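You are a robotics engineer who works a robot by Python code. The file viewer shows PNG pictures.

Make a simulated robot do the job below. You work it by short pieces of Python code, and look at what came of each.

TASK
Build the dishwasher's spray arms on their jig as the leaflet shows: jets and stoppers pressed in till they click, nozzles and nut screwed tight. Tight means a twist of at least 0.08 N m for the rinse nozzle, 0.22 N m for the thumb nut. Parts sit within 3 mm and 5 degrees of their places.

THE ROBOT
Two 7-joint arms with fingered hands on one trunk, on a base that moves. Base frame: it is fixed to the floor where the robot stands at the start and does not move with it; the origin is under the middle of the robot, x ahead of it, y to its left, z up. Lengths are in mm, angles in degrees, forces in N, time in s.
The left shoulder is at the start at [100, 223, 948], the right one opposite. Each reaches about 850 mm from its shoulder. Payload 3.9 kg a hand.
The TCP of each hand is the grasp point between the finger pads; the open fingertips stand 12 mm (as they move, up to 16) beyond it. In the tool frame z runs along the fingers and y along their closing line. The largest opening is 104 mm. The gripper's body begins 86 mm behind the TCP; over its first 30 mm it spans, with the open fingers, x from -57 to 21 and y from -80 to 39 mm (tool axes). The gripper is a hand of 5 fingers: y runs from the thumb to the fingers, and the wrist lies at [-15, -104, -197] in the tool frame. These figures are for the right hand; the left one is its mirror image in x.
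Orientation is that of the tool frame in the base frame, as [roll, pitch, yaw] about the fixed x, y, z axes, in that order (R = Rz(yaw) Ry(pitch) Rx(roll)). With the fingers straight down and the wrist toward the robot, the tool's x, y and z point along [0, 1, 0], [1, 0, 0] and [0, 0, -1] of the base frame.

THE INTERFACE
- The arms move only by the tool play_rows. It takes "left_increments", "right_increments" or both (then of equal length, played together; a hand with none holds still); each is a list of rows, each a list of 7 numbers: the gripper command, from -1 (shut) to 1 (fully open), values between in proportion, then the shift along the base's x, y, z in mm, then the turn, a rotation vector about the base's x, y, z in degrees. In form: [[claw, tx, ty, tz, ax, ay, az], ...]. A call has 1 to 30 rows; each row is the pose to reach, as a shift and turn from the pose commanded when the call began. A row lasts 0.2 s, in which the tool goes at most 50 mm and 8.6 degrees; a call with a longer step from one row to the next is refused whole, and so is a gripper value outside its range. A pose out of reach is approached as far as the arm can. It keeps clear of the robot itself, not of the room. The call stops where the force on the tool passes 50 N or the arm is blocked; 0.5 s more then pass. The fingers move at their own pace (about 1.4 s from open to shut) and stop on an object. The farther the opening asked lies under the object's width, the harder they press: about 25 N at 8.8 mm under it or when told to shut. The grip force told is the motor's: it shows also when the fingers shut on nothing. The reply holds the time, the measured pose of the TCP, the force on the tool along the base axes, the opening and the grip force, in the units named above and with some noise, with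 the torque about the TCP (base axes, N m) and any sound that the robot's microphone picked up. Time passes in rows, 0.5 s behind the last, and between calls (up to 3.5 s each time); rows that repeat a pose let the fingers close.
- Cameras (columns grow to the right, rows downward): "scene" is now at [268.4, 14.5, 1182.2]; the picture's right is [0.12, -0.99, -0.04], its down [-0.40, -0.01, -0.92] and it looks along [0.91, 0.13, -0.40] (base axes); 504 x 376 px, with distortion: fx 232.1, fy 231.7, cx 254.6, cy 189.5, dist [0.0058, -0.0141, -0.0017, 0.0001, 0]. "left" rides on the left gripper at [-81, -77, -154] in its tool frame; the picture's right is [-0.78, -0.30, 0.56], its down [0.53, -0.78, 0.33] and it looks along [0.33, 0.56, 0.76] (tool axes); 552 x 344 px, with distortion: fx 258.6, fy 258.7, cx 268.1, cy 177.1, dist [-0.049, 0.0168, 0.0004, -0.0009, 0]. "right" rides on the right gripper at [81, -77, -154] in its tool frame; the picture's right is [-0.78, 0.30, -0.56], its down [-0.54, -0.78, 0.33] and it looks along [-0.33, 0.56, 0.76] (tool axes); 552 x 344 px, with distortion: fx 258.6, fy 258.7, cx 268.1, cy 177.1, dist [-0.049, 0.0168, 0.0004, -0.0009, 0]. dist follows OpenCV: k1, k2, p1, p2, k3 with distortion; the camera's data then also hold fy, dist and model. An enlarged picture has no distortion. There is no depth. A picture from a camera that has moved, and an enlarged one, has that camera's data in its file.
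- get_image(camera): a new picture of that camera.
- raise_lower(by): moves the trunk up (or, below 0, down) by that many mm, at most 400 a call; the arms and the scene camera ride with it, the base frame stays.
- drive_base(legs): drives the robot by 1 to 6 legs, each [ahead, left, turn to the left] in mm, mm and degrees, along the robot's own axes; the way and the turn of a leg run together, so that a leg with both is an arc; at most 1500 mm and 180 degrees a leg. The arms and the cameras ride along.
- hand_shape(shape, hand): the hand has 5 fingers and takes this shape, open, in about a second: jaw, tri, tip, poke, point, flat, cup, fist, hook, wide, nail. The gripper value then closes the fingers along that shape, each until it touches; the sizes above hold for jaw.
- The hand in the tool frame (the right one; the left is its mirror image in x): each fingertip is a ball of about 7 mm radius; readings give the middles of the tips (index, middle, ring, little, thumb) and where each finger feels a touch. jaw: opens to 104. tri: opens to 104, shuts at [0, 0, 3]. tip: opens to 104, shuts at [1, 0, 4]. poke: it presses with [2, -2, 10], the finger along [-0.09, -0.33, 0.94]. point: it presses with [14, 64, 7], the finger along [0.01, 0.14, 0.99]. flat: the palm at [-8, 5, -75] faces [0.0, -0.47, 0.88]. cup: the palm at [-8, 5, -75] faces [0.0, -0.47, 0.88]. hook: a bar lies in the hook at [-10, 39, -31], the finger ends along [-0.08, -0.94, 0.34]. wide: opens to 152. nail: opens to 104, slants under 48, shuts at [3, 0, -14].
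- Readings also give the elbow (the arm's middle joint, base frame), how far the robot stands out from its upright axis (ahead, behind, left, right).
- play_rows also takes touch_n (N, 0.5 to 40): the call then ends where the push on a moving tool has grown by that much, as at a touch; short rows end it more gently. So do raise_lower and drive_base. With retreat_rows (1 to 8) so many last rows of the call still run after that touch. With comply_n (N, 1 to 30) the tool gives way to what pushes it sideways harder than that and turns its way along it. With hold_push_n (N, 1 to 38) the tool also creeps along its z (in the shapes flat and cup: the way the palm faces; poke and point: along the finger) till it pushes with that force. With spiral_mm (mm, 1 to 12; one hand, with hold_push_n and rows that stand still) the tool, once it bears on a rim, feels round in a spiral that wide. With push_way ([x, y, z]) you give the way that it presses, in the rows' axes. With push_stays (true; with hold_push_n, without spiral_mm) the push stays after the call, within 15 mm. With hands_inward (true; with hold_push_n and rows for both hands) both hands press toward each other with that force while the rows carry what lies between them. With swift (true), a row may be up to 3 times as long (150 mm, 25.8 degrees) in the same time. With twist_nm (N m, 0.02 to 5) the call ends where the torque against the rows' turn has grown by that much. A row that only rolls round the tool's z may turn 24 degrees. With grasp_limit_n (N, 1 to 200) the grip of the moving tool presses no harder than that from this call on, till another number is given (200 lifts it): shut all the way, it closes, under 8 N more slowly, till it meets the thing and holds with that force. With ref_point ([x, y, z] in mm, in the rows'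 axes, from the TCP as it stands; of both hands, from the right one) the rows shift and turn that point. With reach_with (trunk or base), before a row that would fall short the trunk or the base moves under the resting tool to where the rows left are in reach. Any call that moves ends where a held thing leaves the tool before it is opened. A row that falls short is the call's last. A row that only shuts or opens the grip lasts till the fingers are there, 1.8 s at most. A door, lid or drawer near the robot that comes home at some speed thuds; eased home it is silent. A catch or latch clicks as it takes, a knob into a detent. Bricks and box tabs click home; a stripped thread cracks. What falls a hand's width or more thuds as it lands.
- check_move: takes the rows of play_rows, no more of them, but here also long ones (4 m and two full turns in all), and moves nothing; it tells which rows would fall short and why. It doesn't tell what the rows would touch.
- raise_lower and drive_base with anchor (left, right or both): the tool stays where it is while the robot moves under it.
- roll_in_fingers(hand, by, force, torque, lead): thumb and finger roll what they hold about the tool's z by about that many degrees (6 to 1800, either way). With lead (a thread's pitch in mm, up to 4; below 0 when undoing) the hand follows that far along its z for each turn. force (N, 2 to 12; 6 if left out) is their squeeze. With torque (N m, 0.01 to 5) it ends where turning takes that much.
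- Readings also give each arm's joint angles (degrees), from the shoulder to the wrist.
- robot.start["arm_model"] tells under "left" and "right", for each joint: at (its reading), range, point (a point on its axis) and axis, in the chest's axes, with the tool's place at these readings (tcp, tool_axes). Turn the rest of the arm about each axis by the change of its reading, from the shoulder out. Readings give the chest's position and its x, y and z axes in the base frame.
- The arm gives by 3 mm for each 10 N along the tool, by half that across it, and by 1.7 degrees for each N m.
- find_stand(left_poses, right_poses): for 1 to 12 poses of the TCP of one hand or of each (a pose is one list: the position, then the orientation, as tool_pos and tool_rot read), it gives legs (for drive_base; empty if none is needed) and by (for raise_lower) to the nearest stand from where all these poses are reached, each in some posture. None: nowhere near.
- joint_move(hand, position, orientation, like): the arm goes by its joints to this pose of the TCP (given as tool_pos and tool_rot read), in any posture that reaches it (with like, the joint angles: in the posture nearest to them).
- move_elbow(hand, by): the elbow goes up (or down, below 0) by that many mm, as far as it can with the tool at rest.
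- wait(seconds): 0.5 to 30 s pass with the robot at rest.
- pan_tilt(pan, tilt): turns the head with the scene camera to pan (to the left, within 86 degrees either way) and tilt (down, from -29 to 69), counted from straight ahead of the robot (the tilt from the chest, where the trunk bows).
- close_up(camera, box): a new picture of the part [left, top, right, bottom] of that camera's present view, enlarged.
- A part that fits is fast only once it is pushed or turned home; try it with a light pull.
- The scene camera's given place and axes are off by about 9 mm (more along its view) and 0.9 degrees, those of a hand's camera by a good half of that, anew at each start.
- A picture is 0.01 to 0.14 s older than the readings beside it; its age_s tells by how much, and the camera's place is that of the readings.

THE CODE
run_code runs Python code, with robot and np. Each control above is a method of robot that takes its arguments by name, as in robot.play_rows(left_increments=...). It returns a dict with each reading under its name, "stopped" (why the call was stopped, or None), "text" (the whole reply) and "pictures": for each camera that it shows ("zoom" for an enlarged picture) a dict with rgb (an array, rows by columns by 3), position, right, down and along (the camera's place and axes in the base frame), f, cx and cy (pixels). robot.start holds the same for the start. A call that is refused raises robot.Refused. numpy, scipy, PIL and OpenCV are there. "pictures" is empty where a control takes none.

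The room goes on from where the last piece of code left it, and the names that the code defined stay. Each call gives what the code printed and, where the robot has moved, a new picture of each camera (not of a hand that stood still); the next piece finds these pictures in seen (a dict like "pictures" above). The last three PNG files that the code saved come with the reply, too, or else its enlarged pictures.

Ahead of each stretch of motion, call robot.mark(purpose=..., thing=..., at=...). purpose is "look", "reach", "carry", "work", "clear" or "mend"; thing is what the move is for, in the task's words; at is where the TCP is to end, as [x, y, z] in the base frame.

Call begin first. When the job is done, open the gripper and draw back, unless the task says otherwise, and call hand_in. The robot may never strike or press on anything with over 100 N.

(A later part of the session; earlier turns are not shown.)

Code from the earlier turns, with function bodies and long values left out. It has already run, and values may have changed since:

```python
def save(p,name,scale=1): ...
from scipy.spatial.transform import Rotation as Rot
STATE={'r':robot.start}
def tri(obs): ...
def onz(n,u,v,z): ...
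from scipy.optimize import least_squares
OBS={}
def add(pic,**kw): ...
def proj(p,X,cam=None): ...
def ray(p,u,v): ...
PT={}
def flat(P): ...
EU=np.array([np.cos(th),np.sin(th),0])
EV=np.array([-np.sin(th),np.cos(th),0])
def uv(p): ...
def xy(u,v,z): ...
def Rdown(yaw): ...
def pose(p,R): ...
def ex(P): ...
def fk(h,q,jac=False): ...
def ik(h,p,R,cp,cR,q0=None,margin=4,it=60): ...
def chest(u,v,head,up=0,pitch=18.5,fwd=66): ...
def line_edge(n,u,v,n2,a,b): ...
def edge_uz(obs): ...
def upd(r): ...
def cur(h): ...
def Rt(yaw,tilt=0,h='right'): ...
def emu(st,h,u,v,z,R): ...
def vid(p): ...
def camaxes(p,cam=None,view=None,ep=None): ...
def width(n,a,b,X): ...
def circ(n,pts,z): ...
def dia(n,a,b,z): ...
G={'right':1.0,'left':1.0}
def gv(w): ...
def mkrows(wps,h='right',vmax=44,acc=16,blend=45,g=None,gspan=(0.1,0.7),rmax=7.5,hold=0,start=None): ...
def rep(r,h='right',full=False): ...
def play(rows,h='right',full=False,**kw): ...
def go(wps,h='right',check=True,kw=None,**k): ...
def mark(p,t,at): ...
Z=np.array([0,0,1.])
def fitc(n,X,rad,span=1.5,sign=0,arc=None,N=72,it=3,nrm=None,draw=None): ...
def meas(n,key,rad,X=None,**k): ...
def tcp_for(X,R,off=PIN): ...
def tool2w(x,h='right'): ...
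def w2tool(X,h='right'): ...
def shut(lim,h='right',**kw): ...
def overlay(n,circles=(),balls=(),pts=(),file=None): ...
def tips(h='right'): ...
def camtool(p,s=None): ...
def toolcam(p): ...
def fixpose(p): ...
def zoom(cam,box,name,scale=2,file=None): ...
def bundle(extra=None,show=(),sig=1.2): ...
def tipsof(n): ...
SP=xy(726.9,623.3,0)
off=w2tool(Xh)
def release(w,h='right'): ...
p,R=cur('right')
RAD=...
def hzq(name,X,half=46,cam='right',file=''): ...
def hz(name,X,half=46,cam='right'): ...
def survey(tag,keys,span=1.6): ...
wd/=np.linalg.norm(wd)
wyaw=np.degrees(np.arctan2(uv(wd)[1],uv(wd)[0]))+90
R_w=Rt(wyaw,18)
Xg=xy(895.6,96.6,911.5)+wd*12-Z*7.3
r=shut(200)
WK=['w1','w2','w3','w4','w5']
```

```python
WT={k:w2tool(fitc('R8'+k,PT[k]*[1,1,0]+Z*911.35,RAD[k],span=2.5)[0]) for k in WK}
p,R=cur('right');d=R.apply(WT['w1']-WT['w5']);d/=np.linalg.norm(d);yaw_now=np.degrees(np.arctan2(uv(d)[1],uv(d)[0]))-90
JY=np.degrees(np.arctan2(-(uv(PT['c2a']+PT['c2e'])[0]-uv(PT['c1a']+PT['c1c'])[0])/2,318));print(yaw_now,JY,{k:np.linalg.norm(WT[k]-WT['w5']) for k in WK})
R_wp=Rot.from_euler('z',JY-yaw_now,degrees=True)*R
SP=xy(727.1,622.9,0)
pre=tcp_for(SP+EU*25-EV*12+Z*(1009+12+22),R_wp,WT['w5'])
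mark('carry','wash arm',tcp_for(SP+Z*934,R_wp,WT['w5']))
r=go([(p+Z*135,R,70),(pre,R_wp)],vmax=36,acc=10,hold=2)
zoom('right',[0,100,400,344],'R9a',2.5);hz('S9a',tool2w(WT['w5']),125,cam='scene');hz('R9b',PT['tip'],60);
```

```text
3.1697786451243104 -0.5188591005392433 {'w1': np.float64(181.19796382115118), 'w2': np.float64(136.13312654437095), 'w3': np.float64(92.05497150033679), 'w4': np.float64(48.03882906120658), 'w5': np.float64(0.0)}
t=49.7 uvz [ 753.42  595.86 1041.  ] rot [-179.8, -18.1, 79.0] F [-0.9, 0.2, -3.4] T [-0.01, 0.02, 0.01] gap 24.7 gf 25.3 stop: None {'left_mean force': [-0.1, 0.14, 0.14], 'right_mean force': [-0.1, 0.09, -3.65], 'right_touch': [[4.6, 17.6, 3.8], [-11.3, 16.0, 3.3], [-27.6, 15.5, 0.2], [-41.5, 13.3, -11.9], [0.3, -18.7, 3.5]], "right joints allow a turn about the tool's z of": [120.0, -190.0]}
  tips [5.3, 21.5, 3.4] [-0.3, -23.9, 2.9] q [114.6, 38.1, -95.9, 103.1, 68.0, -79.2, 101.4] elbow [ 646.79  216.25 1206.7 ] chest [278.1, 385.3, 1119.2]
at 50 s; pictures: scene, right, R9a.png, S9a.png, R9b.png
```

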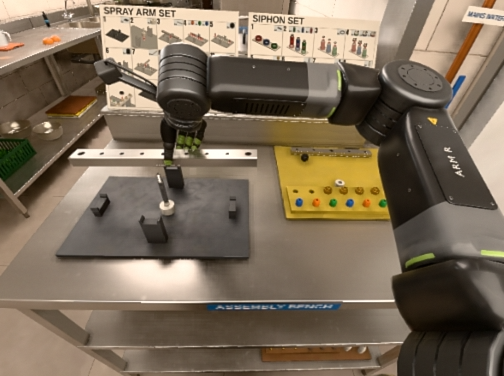

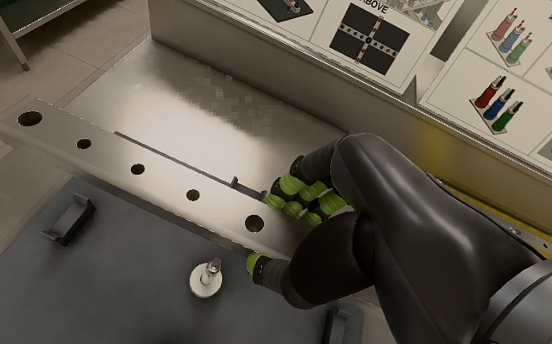

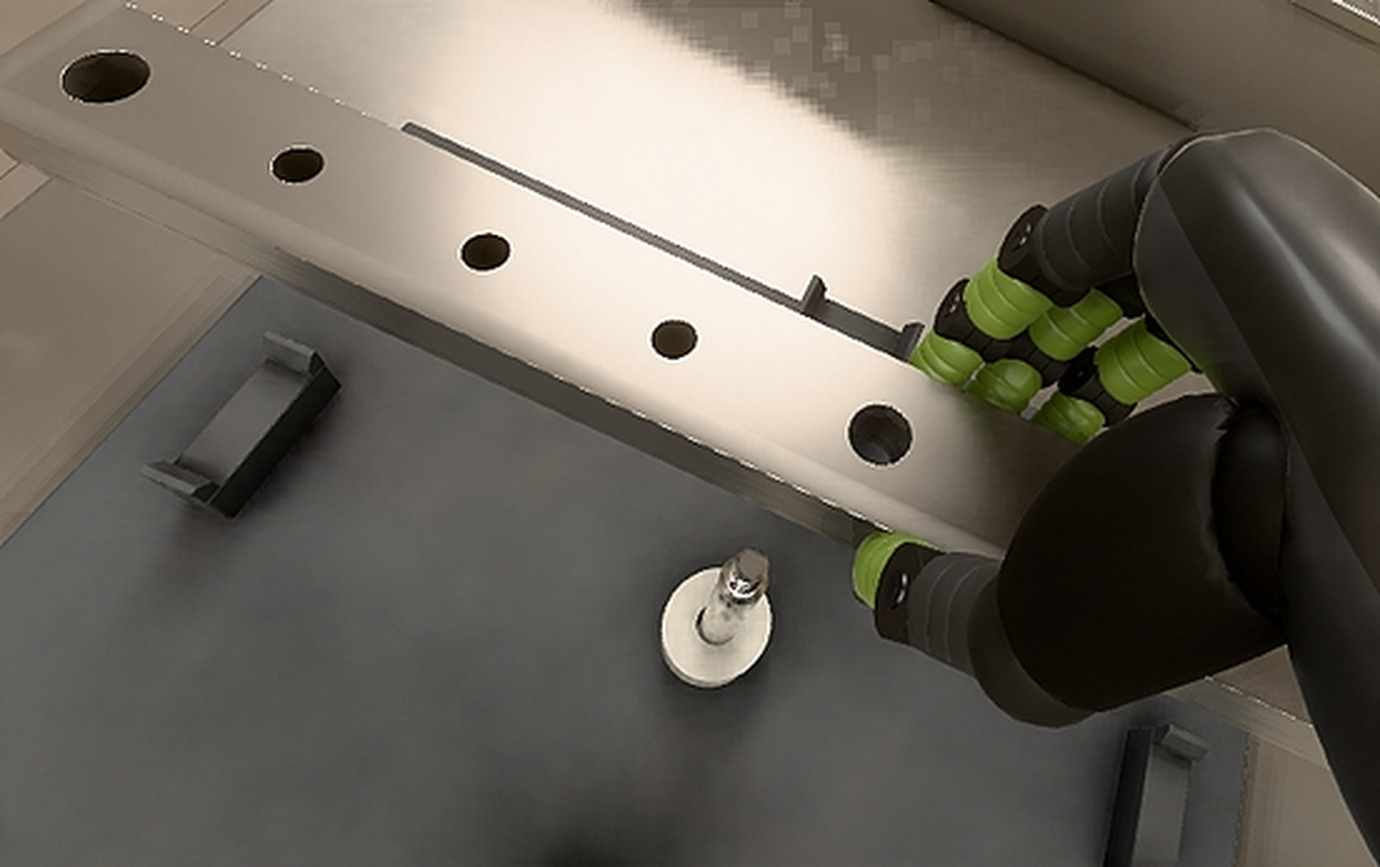

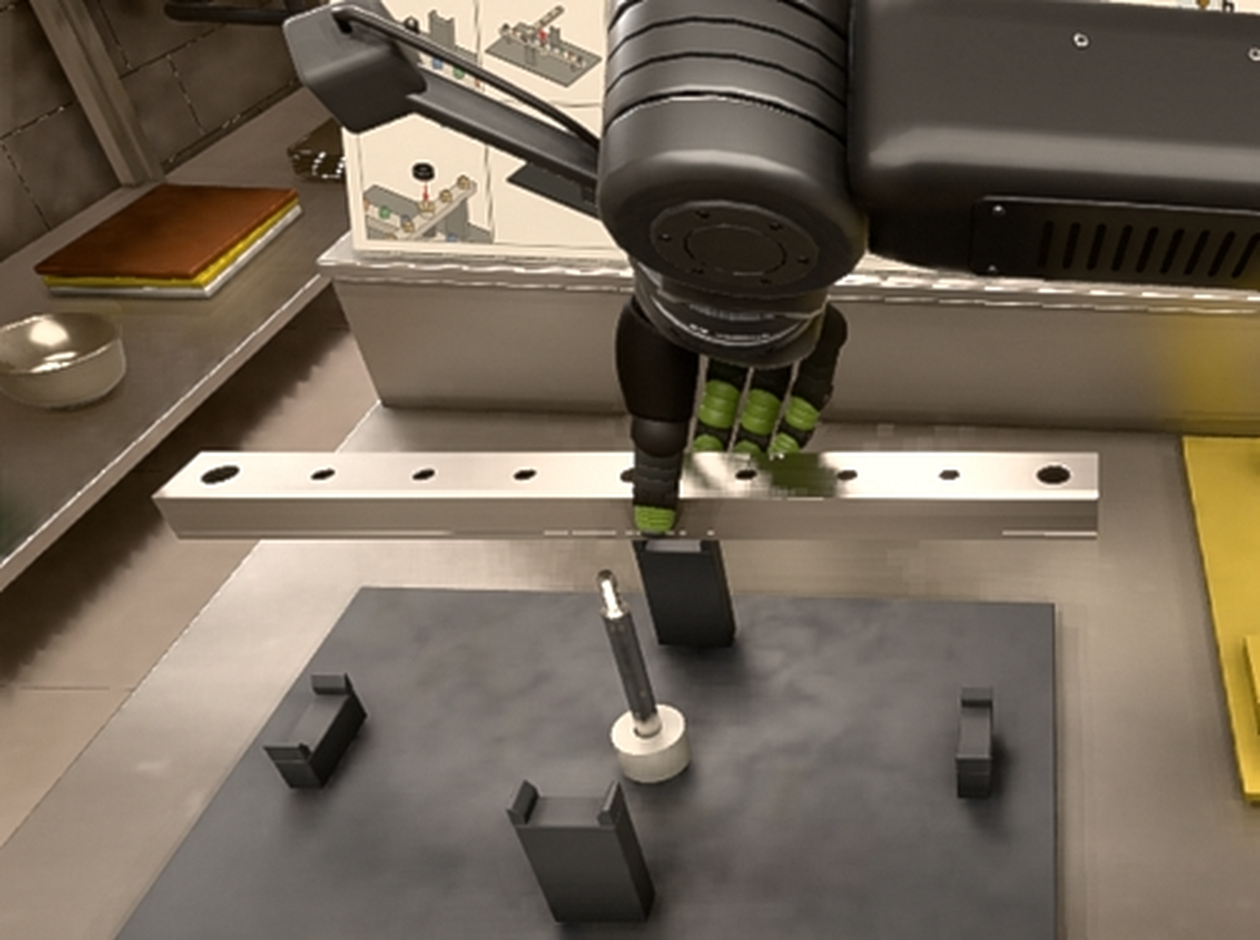

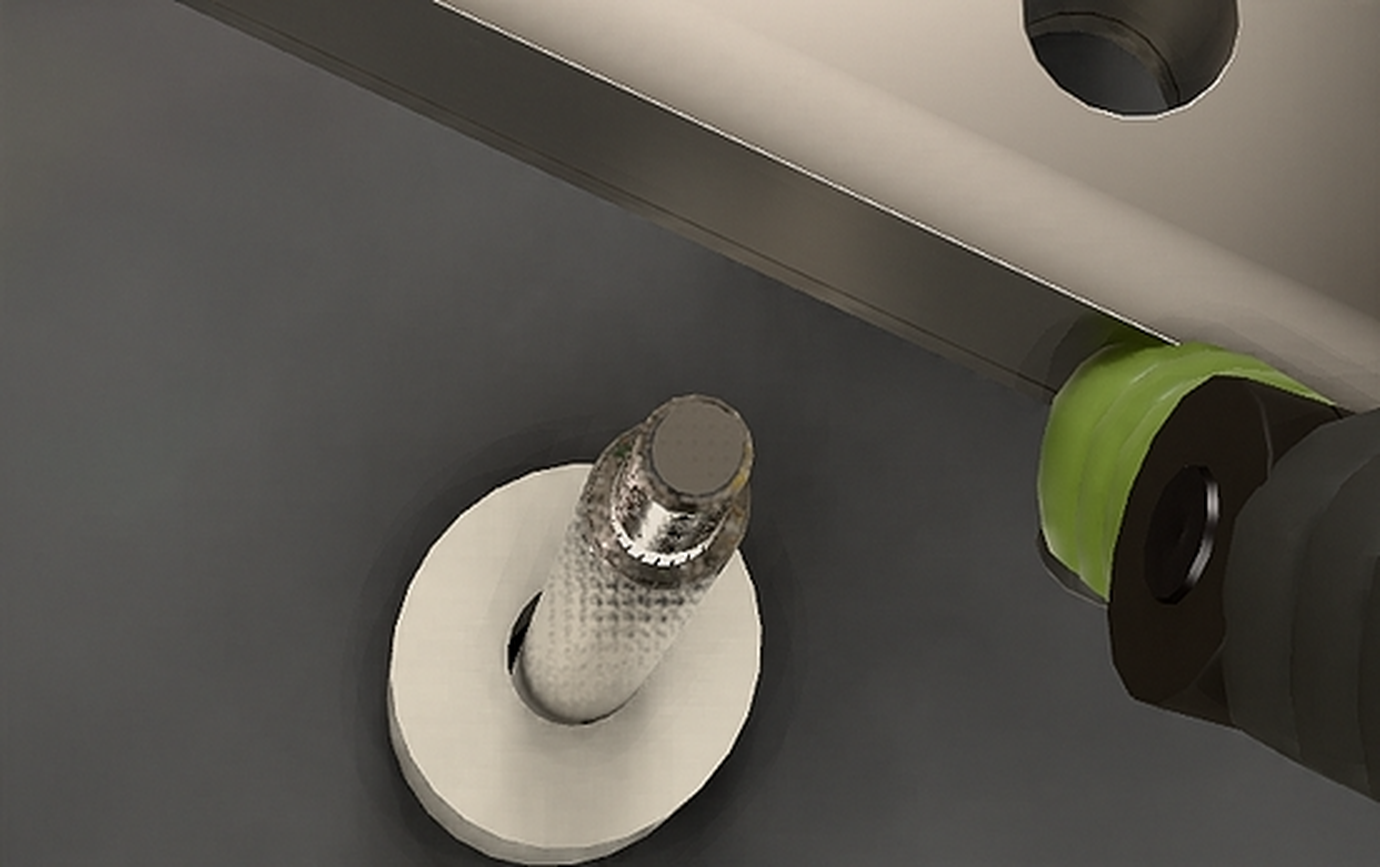

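```python
def barpose(tag,keys,dist,guess,span=2.0):
    obs=[]
    for k in keys:
        hzq(tag+k,guess[k],50);X,rad,e=fitc(tag+k,guess[k],RAD[k],span=span);obs.append((tag+k,proj(tag+k,X),dist[k],rad,e))
    c0=guess[keys[-1]];d0=guess[keys[0]]-c0;d0/=np.linalg.norm(d0)
    def un(x):d=d0+x[3]*np.cross(Z,d0)+x[4]*Z;return x[:3],d/np.linalg.norm(d)
    def f(x):
        c,d=un(x);return np.concatenate([proj(n,c+d*s)-q for n,q,s,_,_ in obs])
    s=least_squares(f,np.r_[c0,0,0]);c,d=un(s.x);du=uv(d)
    print('centre',uv(c),'heading',round(np.degrees(np.arctan2(du[1],du[0])),2),'rise',round(np.degrees(np.arcsin(d[2])),2),'res',np.abs(s.fun).max().round(1),[round(o[4],2) for o in obs]);return c,d
DW={k:np.linalg.norm(WT[k]-WT['w5']) for k in WK}
zt=tool2w(WT['w5'])[2]
gs={k:onz('R9a',*q,zt-z) for k,q,z in zip(WK,[(105,76),(297,164),(485,252),(674,339),(880,435)],[8,6,4,2,0])}
c,d=barpose('R9',WK,DW,gs);print('was',uv(tool2w(WT['w5'])))
meas('R9b','tip',3.0,X=onz('R9b',700,446,1008.6),span=0.6);print('bush',uv(fitc('R9b',SP+Z*911.5,17,span=2,arc=(90,260))[0]))
add('R9a',c2a=(141,472),c2c=(231,519),c2d=(270,331),c2e=(319,351))
print([uv(onz('R9a',*q,922.5)) for q in [(141,472),(270,331),(1173,724),(1208,741)]])
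```

```text
centre [ 752.63  608.79 1043.  ] heading 87.57 rise -3.15 res 0.4 [0.14, 0.07, 0.05, 0.05, 0.06]
was [ 751.91  608.65 1044.59]
R9b tip at [ 725.52  621.97 1008.6 ] d [-0.62  0.18] dia 7.77 res 0.05
bush [726.   622.89 911.5 ]
[array([702.68, 789.15, 922.5 ]), array([752.19, 788.71, 922.5 ]), array([749.9 , 469.74, 922.5 ]), array([749.28, 456.4 , 922.5 ])]
at 50 s; pictures: 242_zoom.png, 244_zoom.png, 246_zoom.png
```

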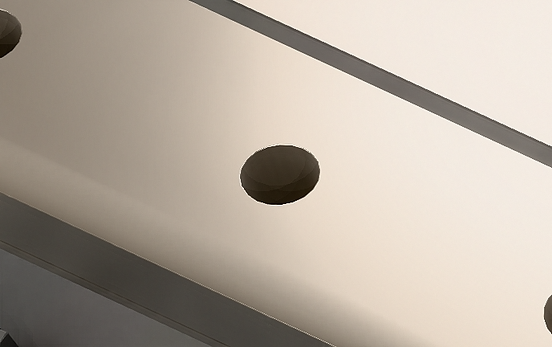

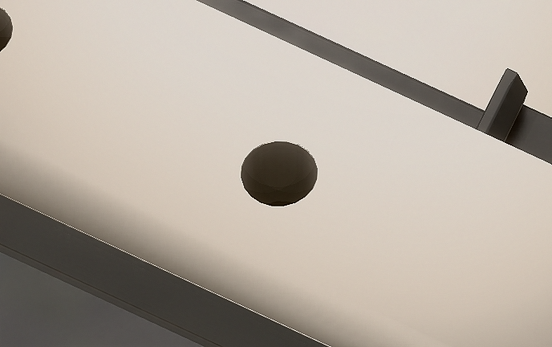

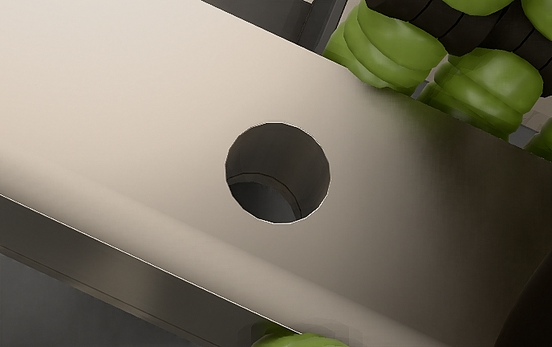

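```python
OBS['tip']=[o for o in OBS['tip'] if o[0]!='R9b'];add('R9b',tip=(700,446))
print(uv(onz('R9b',700,446,1008.6)))
print(proj('S9a',c+d*181),proj('S9a',c-d*181),proj('S9a',PT['c2a']),proj('S9a',PT['c1a']),proj('S9a',PT['tip']))
up=Z-(Z@d)*d;up/=np.linalg.norm(up);sd=np.cross(up,d)
overlay('R9w5',circles=[(c,6.75),(c-up*22,6.75,'lime')],pts=[c+sd*18+d*t-up*hh for t in(10,20) for hh in (0,22)],file='a.png')
```

```text
[ 726.14  621.79 1008.6 ]
[221.89 474.28] [1056.81  474.66] [264.88 745.48] [957.88 757.37] [607.56 573.92]
at 50 s; pictures: a.png
```

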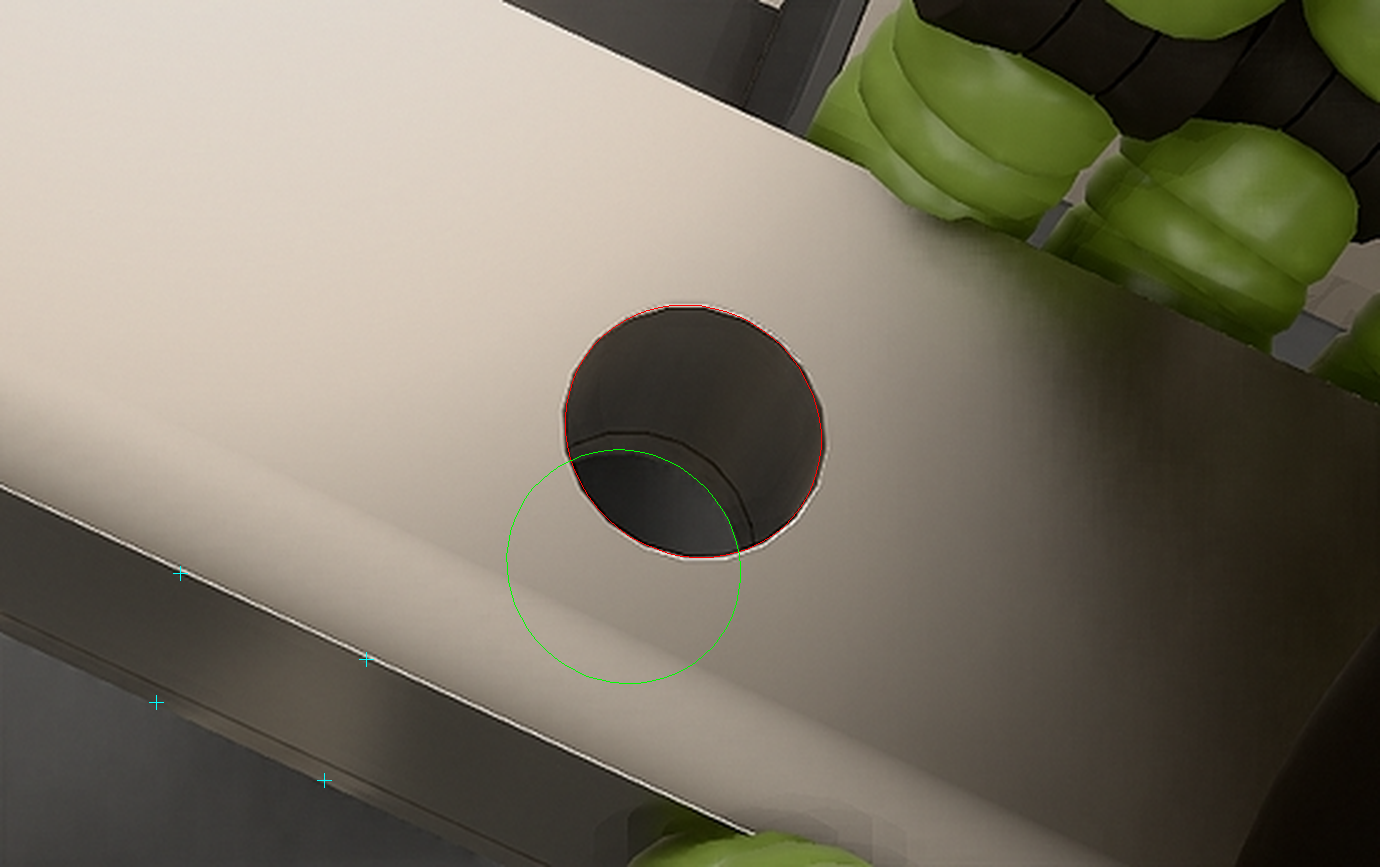

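```python
def align(d,dt):
    ax=np.cross(d,dt);return Rot.from_rotvec(ax/np.linalg.norm(ax)*np.arcsin(np.linalg.norm(ax)))
JY=-0.55;JV=Rot.from_euler('z',JY,degrees=True).apply(EV);JU=Rot.from_euler('z',JY,degrees=True).apply(EU)
p,R=cur('right');offw=w2tool(c);dT=R.inv().apply(d);R_wp=align(d,JV)*R
SP=xy(726.4,622.3,0)
a=tcp_for(SP+Z*1041,R_wp,offw)
r=go([(a,R_wp,4),(a-Z*4,R_wp)],vmax=10,acc=5,hold=1)
print('hole',uv(tool2w(offw)))
e_=tcp_for(SP+Z*951,R_wp,offw)
r=go([(e_*[1,1,0]+Z*(a[2]-9),R_wp,3),(e_,R_wp)],vmax=5,acc=3,kw=dict(touch_n=6),hold=1)
p,R=cur('right');c_=tool2w(offw);d_=R.apply(dT)
c,d=barpose('R10',WK,DW,{k:c_+d_*DW[k] for k in WK},span=2.5)
hz('S10a',c,110,cam='scene');zoom('right',[0,100,400,344],'R10a',2.5);
```

```text
t=51.1 uvz [ 729.42  610.19 1032.5 ] rot [-179.9, -21.0, 80.7] F [-0.9, 0.3, -3.5] T [-0.01, 0.0, 0.0] gap 24.4 gf 25.4 stop: None {'right_touch': [[4.8, 17.1, 4.6], [-10.8, 16.0, 3.9], [-28.1, 14.6, 1.4], [-42.2, 14.1, -12.0], [-0.3, -19.2, 2.7]], "right joints allow a turn about the tool's z of": [100.0, -230.0]}
  tips [5.3, 21.5, 3.4] [-0.3, -23.9, 2.9] q [113.1, 37.9, -94.9, 107.6, 65.7, -78.1, 106.4] elbow [ 651.47  216.81 1199.5 ] chest [278.1, 385.4, 1119.2]
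hole [ 728.25  622.97 1035.16]
t=55.0 uvz [727.53 609.91 950.  ] rot [180.0, -21.5, 80.7] F [1.9, -0.3, -3.7] T [-0.02, 0.0, 0.0] gap 24.4 gf 25.8 stop: None {'right_touch': [[5.8, 16.4, 4.5], [-10.4, 16.5, 4.5], [-28.3, 14.1, 0.5], [-43.0, 13.7, -12.0], [-0.7, -19.2, 3.5]], "right joints allow a turn about the tool's z of": [90.0, -60.0]}
  tips [5.3, 21.5, 3.4] [-0.9, -23.8, 3.6] q [104.8, 38.7, -99.4, 111.0, 54.3, -73.5, 113.2] elbow [ 658.82  217.83 1157.8 ] chest [279.4, 386.9, 1118.1]
centre [726.33 622.3  952.44] heading 89.38 rise -0.0 res 0.6 [0.03, 0.03, 0.03, 0.03, 0.05]
at 55 s; pictures: scene, right, S10a.png, R10a.png
```

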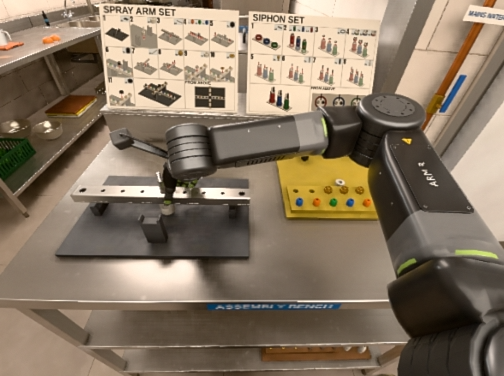

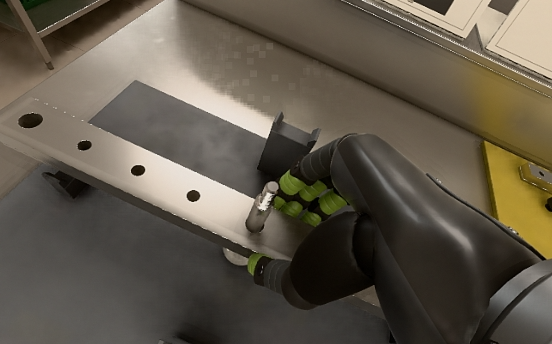

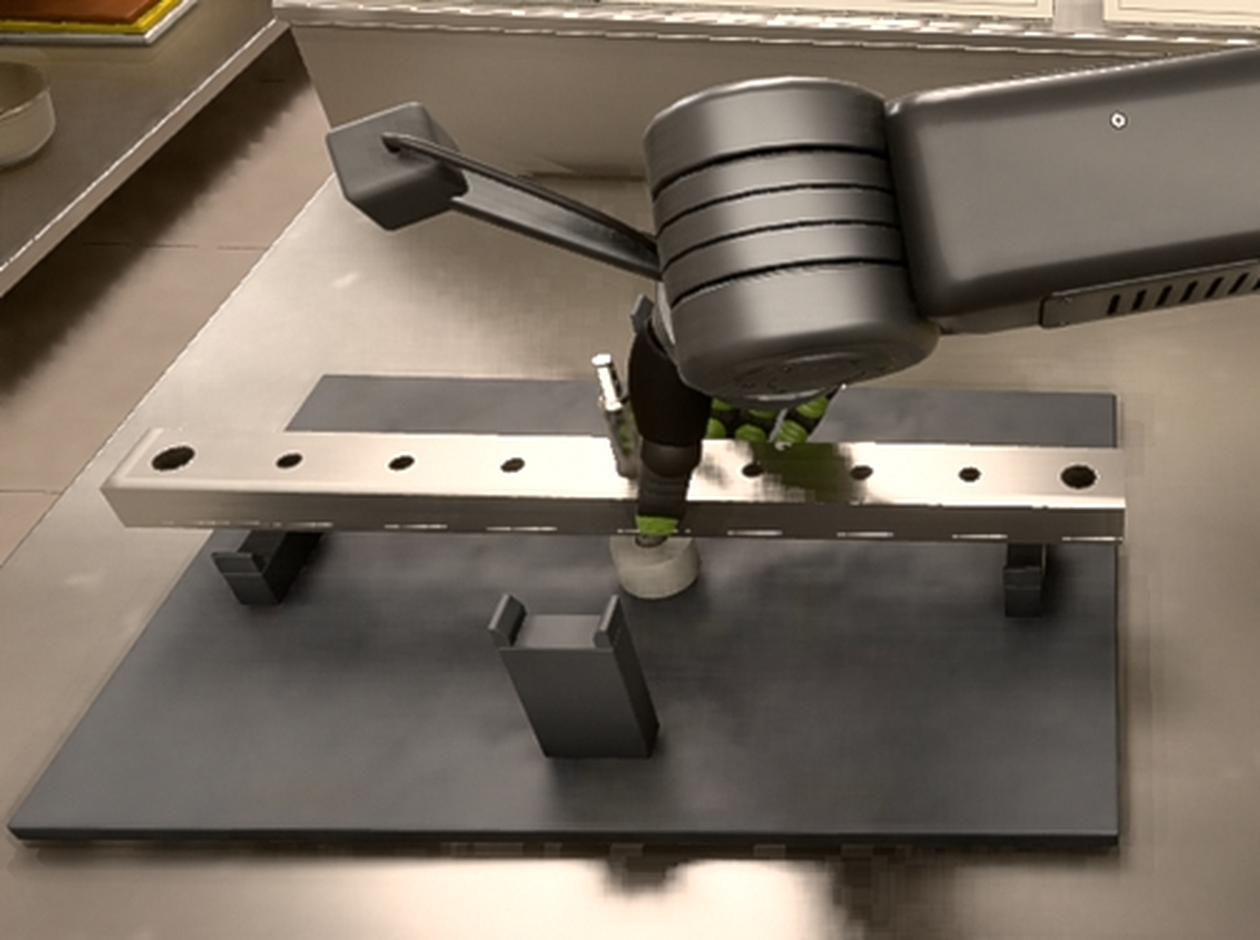

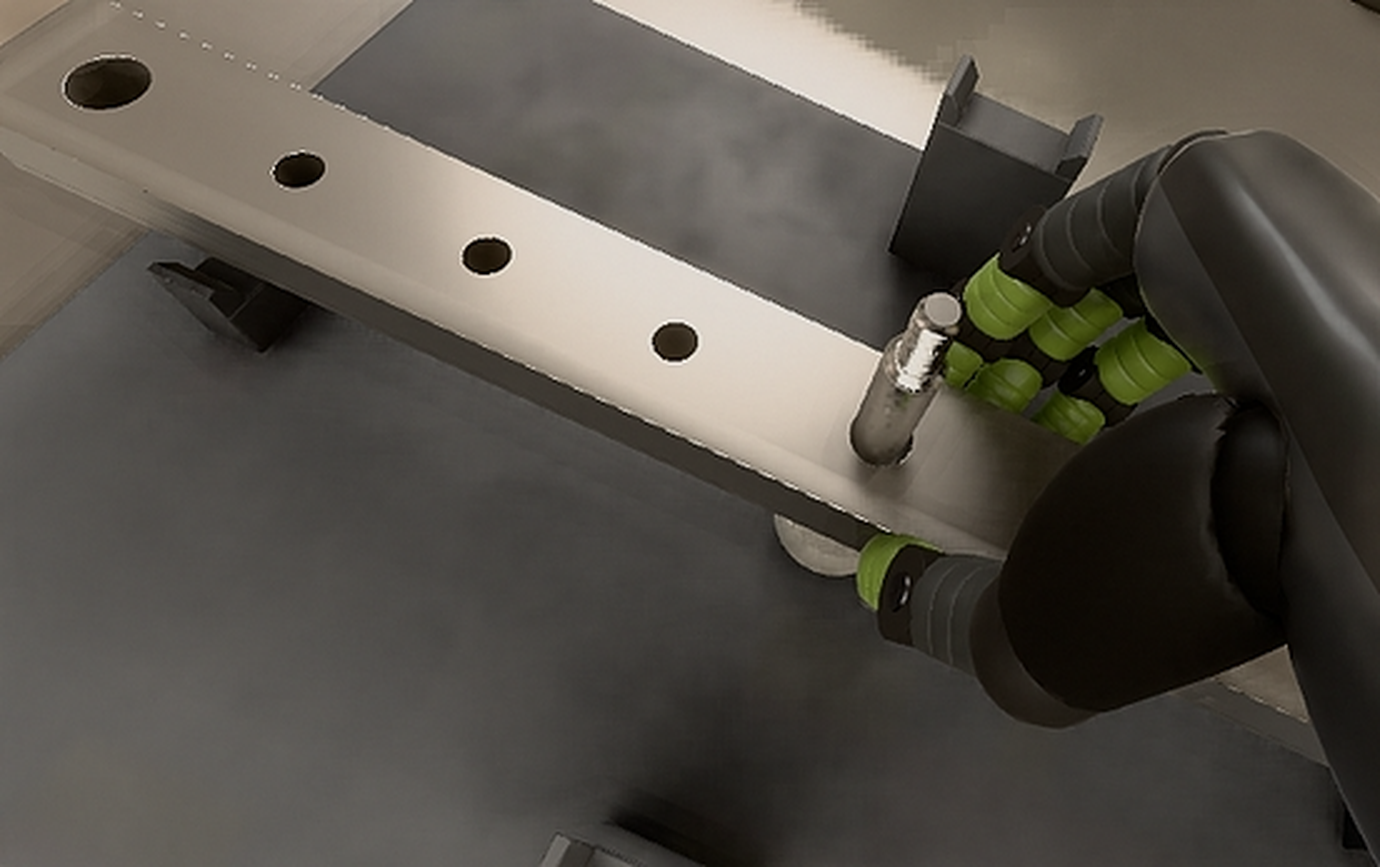

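```python
LOG=[];CUM={'p':np.zeros(3),'R':Rot.identity(),'seg':0}
def play(rows,h='right',full=False,**kw):
    r=upd(robot.play_rows(**{h+'_increments':rows},**kw));G[h]=rows[-1][0]
    if h=='right':
        CUM['p']=CUM['p']+np.array(rows[-1][1:4]);CUM['R']=Rot.from_rotvec(rows[-1][4:],degrees=True)*CUM['R']
        if r.get('stopped') or 'hold_push_n' in kw or 'comply_n' in kw:CUM['seg']+=1
        p,R=cur(h);LOG.append((CUM['seg'],r['time'],uv(p-CUM['p']),uv(np.array(rows[-1][1:4])),(CUM['R'].inv()*R).as_euler('xyz',degrees=True)))
    rep(r,h,full);return r
p,R=cur('right');LOG.append((0,STATE['r']['time'],uv(p),np.zeros(3),R.as_euler('xyz',degrees=True)))
r=go([(p-Z*22,R)],vmax=4,acc=2,kw=dict(touch_n=8),hold=2)
p,R=cur('right');c_=tool2w(offw);d_=R.apply(dT)
c,d=barpose('R11',WK,DW,{k:c_+d_*DW[k] for k in WK},span=2.5)
hz('S11a',c,110,cam='scene');
```

```text
t=57.0 uvz [726.95 609.28 928.9 ] rot [179.9, -21.5, 80.8] F [0.8, -1.4, 3.5] T [-0.04, -0.04, 0.05] gap 25.0 gf 25.0 stop: None {'left_mean force': [-0.09, -0.06, 0.03], 'right_mean force': [1.07, -0.68, 2.75], 'right_touch': [[5.5, 17.4, 3.9], [-10.7, 16.1, 3.9], [-27.4, 15.5, 1.1], [-43.3, 14.4, -12.1], [-0.7, -19.7, 2.9]], "right joints allow a turn about the tool's z of": [90.0, -60.0]}
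  tips [5.7, 21.7, 3.5] [-0.9, -23.8, 3.6] q [101.5, 38.4, -100.6, 110.4, 50.7, -71.9, 114.6] elbow [ 659.15  218.2  1149.7 ] chest [276.3, 385.4, 1124.8]
centre [725.45 621.63 931.79] heading 89.37 rise 0.12 res 0.6 [0.03, 0.02, 0.02, 0.03, 0.04]
at 57 s; pictures: scene, right, S11a.png
```

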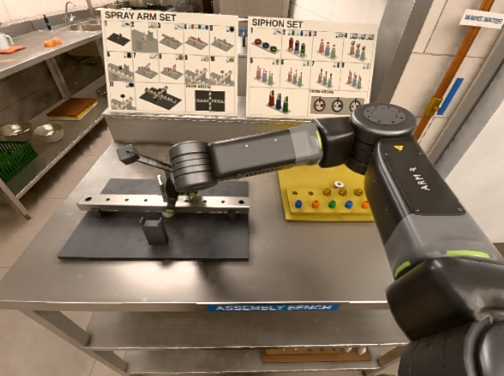

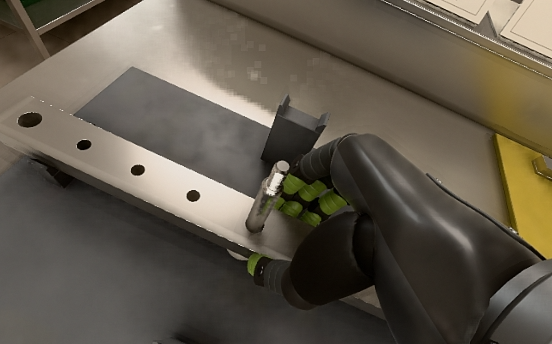

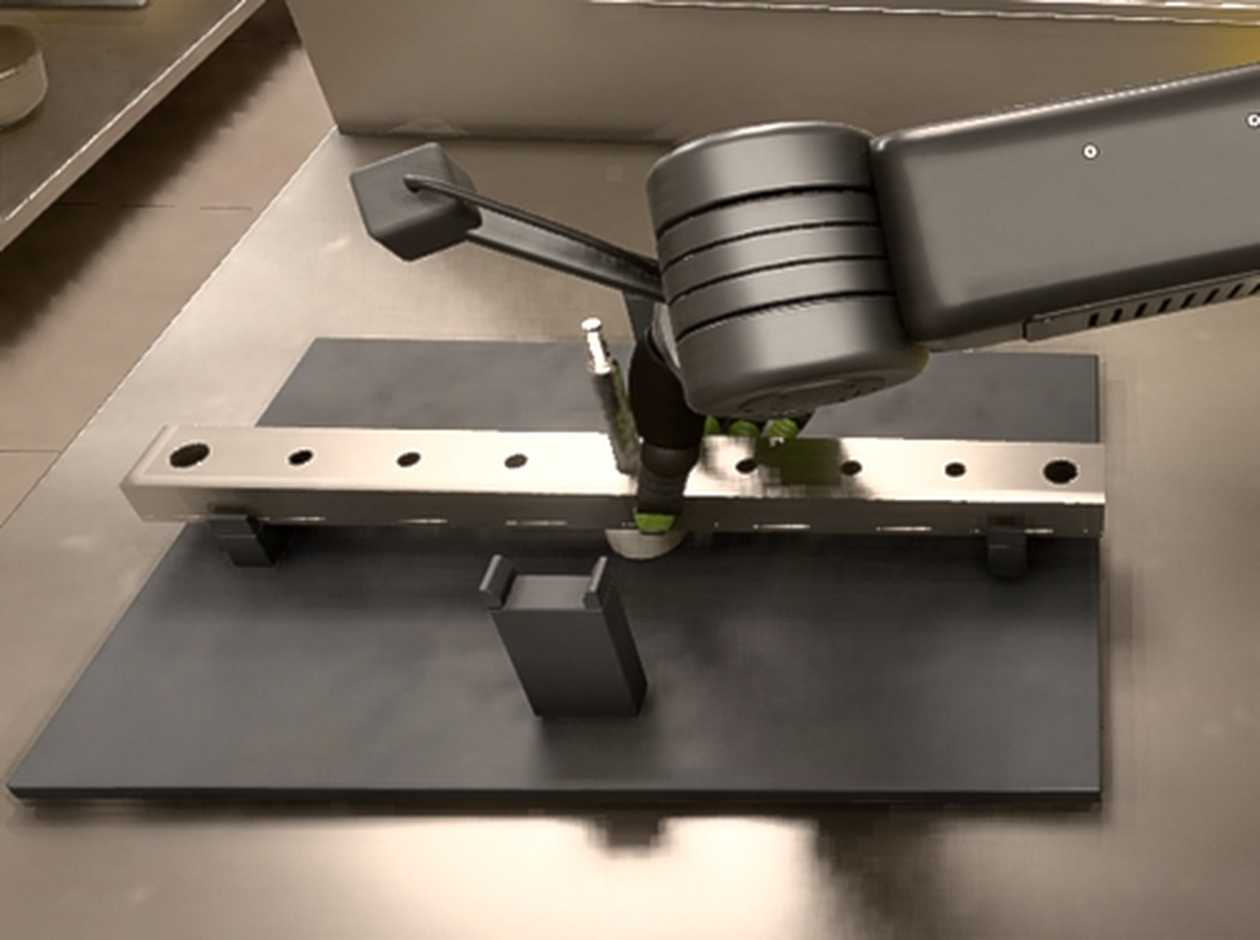

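```python
ZW=932.0
p,R=cur('right')
mark('clear','wash arm',p-EV*40+Z*70)
release(54)
Rj=Rt(15);Xj=PT['j2']-Z*8
mark('reach','orange jet',tcp_for(Xj,Rj))
r=go([(p-EV*22+Z*65,R,40),(xy(740,380,995),Rt(8,8),80),(tcp_for(Xj+Z*42,Rj),Rj)])
r=upd(robot.hand_shape(shape='tip',hand='right'));G['right']=1.0;rep(r,full=True)
survey('R12',['j1','j2','h1','h2'],span=1.4)
hz('R12a',PT['j2'],80);hz('S12a',SP+Z*ZW,110,cam='scene');print(LOG)
```

```text
t=59.4 uvz [727.09 609.1  929.  ] rot [-179.9, -21.4, 80.6] F [0.0, -0.4, -0.4] T [0.01, -0.03, -0.02] gap 54.2 gf 0.1 stop: None {'left_mean force': [0.05, 0.16, -0.21], 'right_mean force': [-0.18, -0.25, -0.23], "right joints allow a turn about the tool's z of": [90.0, -60.0]}
t=62.0 uvz [742.83 247.07 954.7 ] rot [180.0, 0.0, 93.5] F [0.4, -0.4, 0.7] T [-0.02, 0.04, -0.01] gap 54.2 gf 0.1 stop: None {"right joints allow a turn about the tool's z of": [130.0, -210.0]}
  tips [6.0, 33.8, 3.4] [-0.6, -35.4, 2.7] q [108.3, 97.3, -95.2, 127.1, 67.4, -70.8, 46.3] elbow [ 471.77  -40.78 1110.1 ] chest [276.1, 384.9, 1121.3]
t=62.9 uvz [742.61 247.64 954.2 ] rot [179.9, 0.1, 93.4] F [-0.2, -0.3, 0.5] T [-0.01, 0.01, 0.0] gap 92.5 gf 0.0 stop: None {}
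  tips [-0.3, 58.1, 1.9] [-0.1, -59.3, 1.9] q [108.2, 97.3, -95.2, 127.1, 67.3, -70.8, 46.4] elbow [ 471.77  -40.78 1110.1 ] chest [276.0, 385.0, 1121.3]
R12j1 j1 at [743.42 293.53 918.64] d [-0.04  1.24] dia 5.21 res 0.03
R12j2 j2 at [743.34 248.46 918.62] d [0.04 1.15] dia 5.2 res 0.02
R12h1 h1 at [793.46 293.45 901.44] d [-0.05  1.08] dia 15.54 res 0.03
R12h2 h2 at [793.33 248.42 901.5 ] d [0.03 1.02] dia 15.52 res 0.03
[(0, 55.0, array([727.53, 609.91, 950.  ]), array([0., 0., 0.]), array([180. , -21.5,  80.7])), (0, 57.0, array([726.95, 609.28, 950.9 ]), array([  0.,   0., -22.]), array([179.9, -21.5,  80.8])), (0, 59.4, array([727.09, 609.1 , 951.  ]), array([0., 0., 0.]), array([-179.9,  -21.4,   80.6])), (0, 62.0, array([726.63, 608.87, 949.28]), array([  16.21, -361.8 ,   27.42]), array([-179.98,  -21.4 ,   80.81]))]
at 64 s; pictures: scene, right, R12a.png, S12a.png
```

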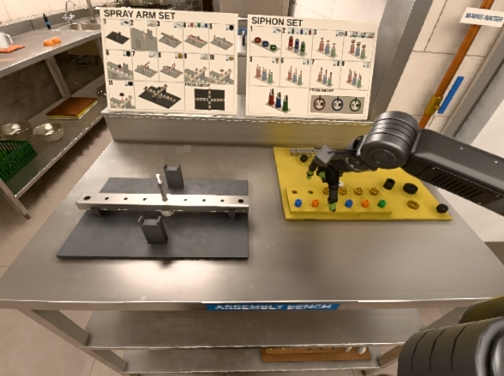

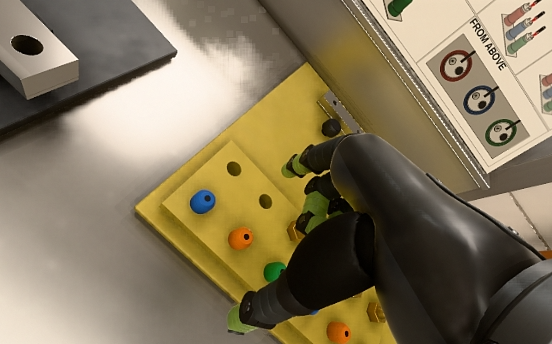

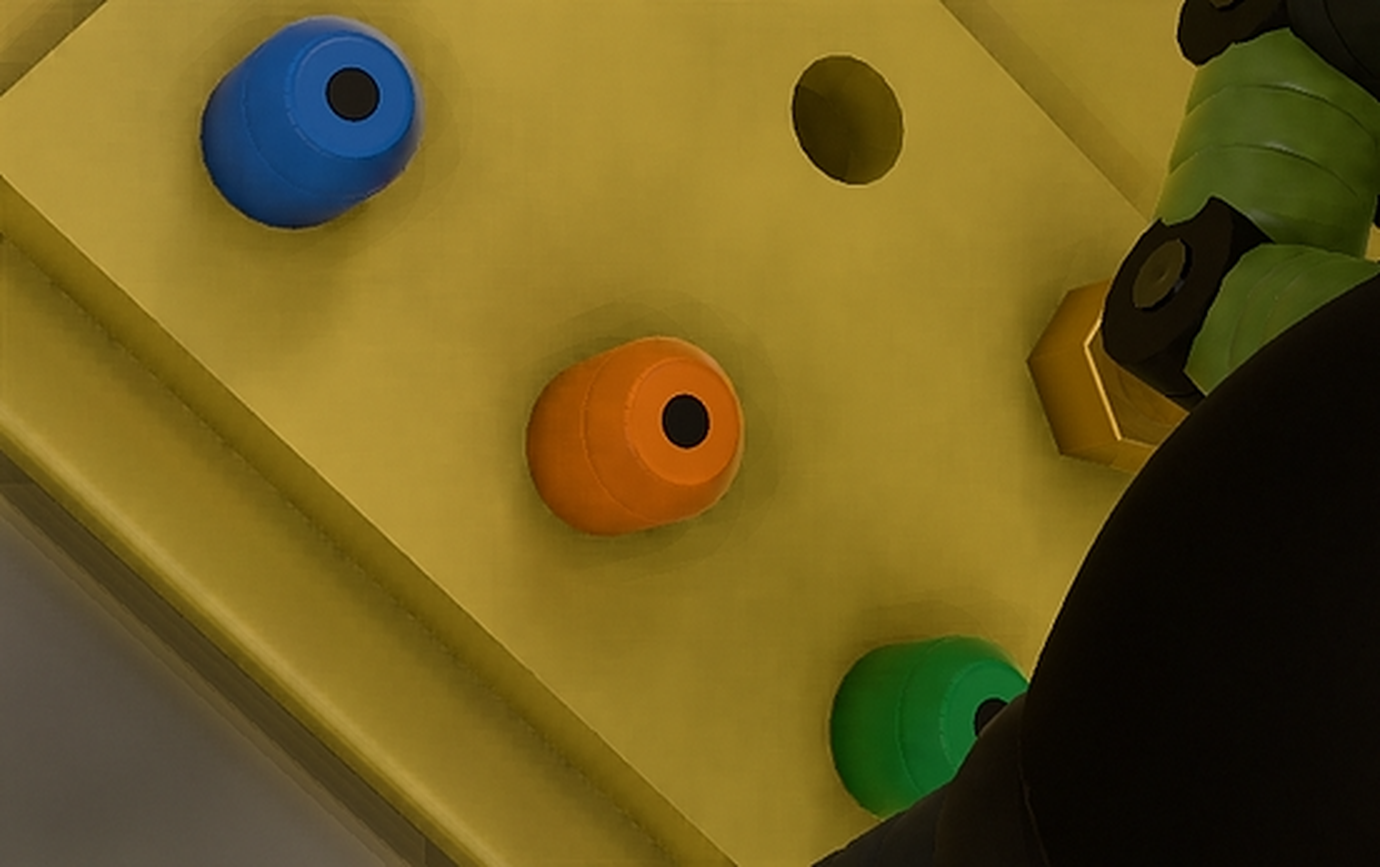

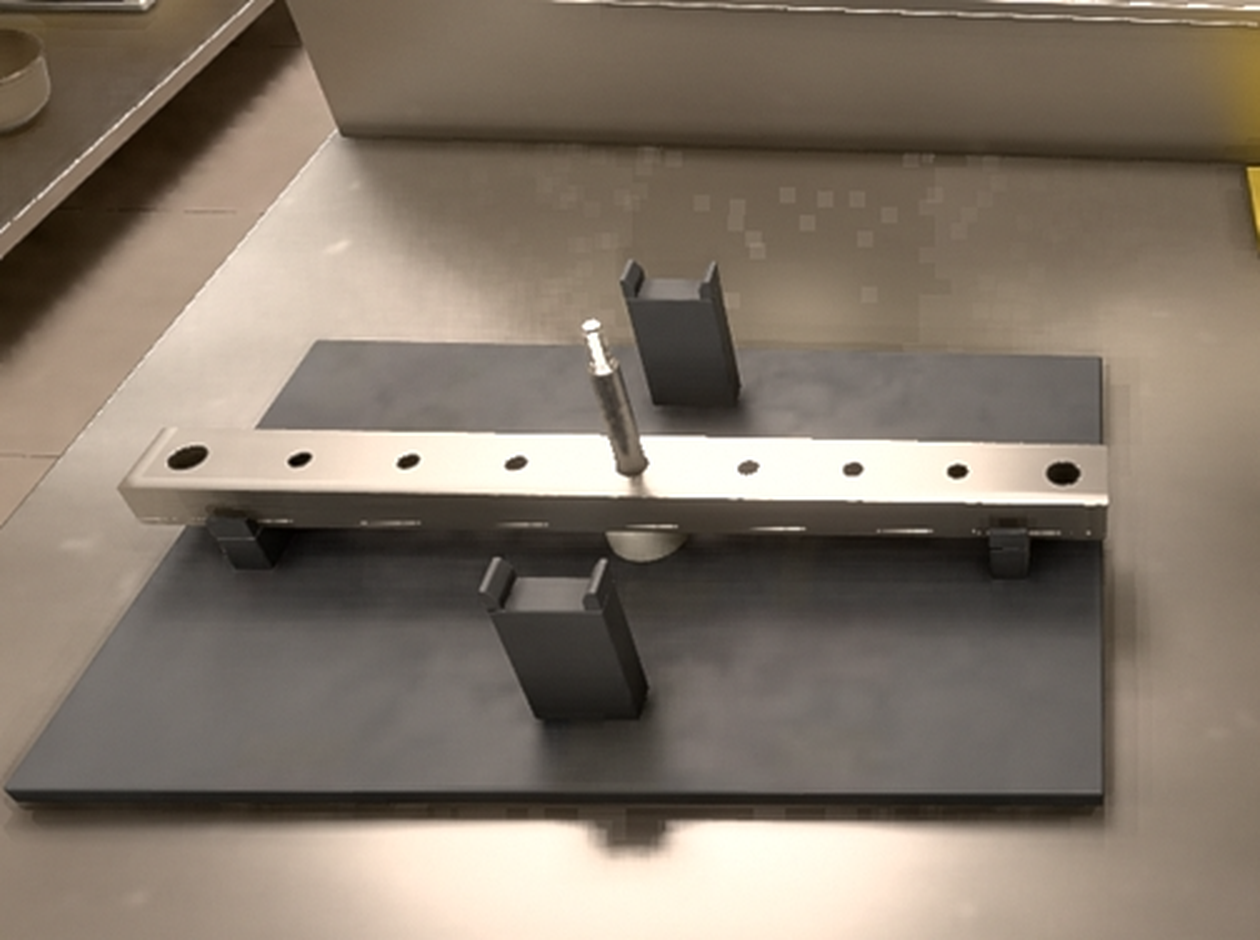

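```python
AOFF=dict(zip(['a%d'%i for i in range(1,10)],[181,136,92,48,0,-48,-92,-136,-181]))
for k,o in AOFF.items():PT[k]=xy(726,622,ZW)+JV*o;RAD[k]=RAD['w'+k[1]]+(0.2 if abs(o)<150 else 0)
survey('R12',['a9'],span=3)
for k in ['a1','a2','a3','a4','a6','a7','a8','a9']:
    hzq('S12'+k,PT[k],42,cam='scene');meas('S12'+k,k,RAD[k],span=3)
add('S12a',tip=(591,325))
for k in ['j1','j2','h1','h2','ub','r1']:
    if k in('ub','r1'):continue
    hzq('S12'+k,PT[k],42,cam='scene');meas('S12'+k,k,RAD[k],span=2.0 if k[0]=='j' else 3)
_=bundle(ex,show=('tip','a9','j1','j2','h1','j6'))
top=fitc('R12j2',PT['j2'],2.6,span=1)[0]
for z in (901.5,):print(z,uv(fitc('R12j2',top*[1,1,0]+Z*z,8.7,span=1.2,arc=(100,200))[0]-top),fitc('R12j2',top*[1,1,0]+Z*z,8.7,span=1.2,arc=(100,200))[1])
overlay('R12j2',circles=[(top,2.6,'lime'),(top,6,'lime'),(top-Z*17,8.7,'cyan'),(top-Z*6,8.7,'blue')],file='a.png')
```

```text
R12a9 a9 at [724.65 443.43 932.  ] d [0.38 2.42] dia 15.14 res 0.03
S12a1 a1 at [729.56 805.66 932.  ] d [1.82 2.67] dia 14.85 res 0.08
S12a2 a2 at [728.99 760.47 932.  ] d [1.68 2.48] dia 9.14 res 0.09
S12a3 a3 at [728.38 716.11 932.  ] d [1.49 2.12] dia 9.19 res 0.04
S12a4 a4 at [728.06 671.9  932.  ] d [1.6  1.91] dia 9.13 res 0.05
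S12a6 a6 at [726.8  575.29 932.  ] d [1.26 1.28] dia 9.13 res 0.07
S12a7 a7 at [726.31 531.16 932.  ] d [1.2  1.16] dia 9.1 res 0.06
S12a8 a8 at [725.7  486.91 932.  ] d [1.01 0.91] dia 9.19 res 0.06
S12a9 a9 at [725.22 441.9  932.  ] d [0.95 0.89] dia 14.68 res 0.05
S12j1 j1 at [742.92 293.05 918.64] d [-0.53  0.77] dia 5.08 res 0.08
S12j2 j2 at [742.71 248.22 918.62] d [-0.58  0.92] dia 4.83 res 0.09
S12h1 h1 at [792.99 293.1  901.44] d [-0.51  0.73] dia 15.35 res 0.07
S12h2 h2 at [793.04 248.13 901.5 ] d [-0.26  0.73] dia 15.31 res 0.06
j1 [743.24 292.61 918.5 ] [0.6 0.2 0.6 1.2 0.7 1.  0.7 0.7]
j2 [743.19 247.59 918.4 ] [0.3 0.6 0.4 0.4 0.1 0.5]
j6 [742.78  67.67 918.4 ] [0.5 0.5 0.6 0.4]
h1 [793.21 292.56 901.35] [0.2 0.8 0.1 0.1 0.2 0.1 0.2]
tip [ 726.6   622.38 1008.38] [1.9 0.8 0.9 1.9 1.4 1.6 0.6 0.5 0.1 0.5 0.4]
!! pl1 [('L0j', np.float64(4.5)), ('R0j', np.float64(1.0)), ('S0d', np.float64(1.2)), ('R1b', np.float64(1.7)), ('S1b', np.float64(0.9))]
a9 [723.85 441.21 933.39] [0.1 0.2]
sd right [0.39 0.4  0.87 0.07 0.07 0.06]
{'scene': array([ 8.54, -1.37, -2.43,  0.45,  0.71,  0.29]), 'left': array([ 2.29, -2.75,  5.84,  0.05,  0.26,  0.15]), 'right': array([ 0.82, -4.44,  1.95, -0.25, -0.86,  0.1 ])} [ 0.13  0.29  0.08 -0.07] 114.8
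901.5 [ -0.13   0.09 -16.9 ] 8.910793158745038
at 69 s; pictures: a.png
```

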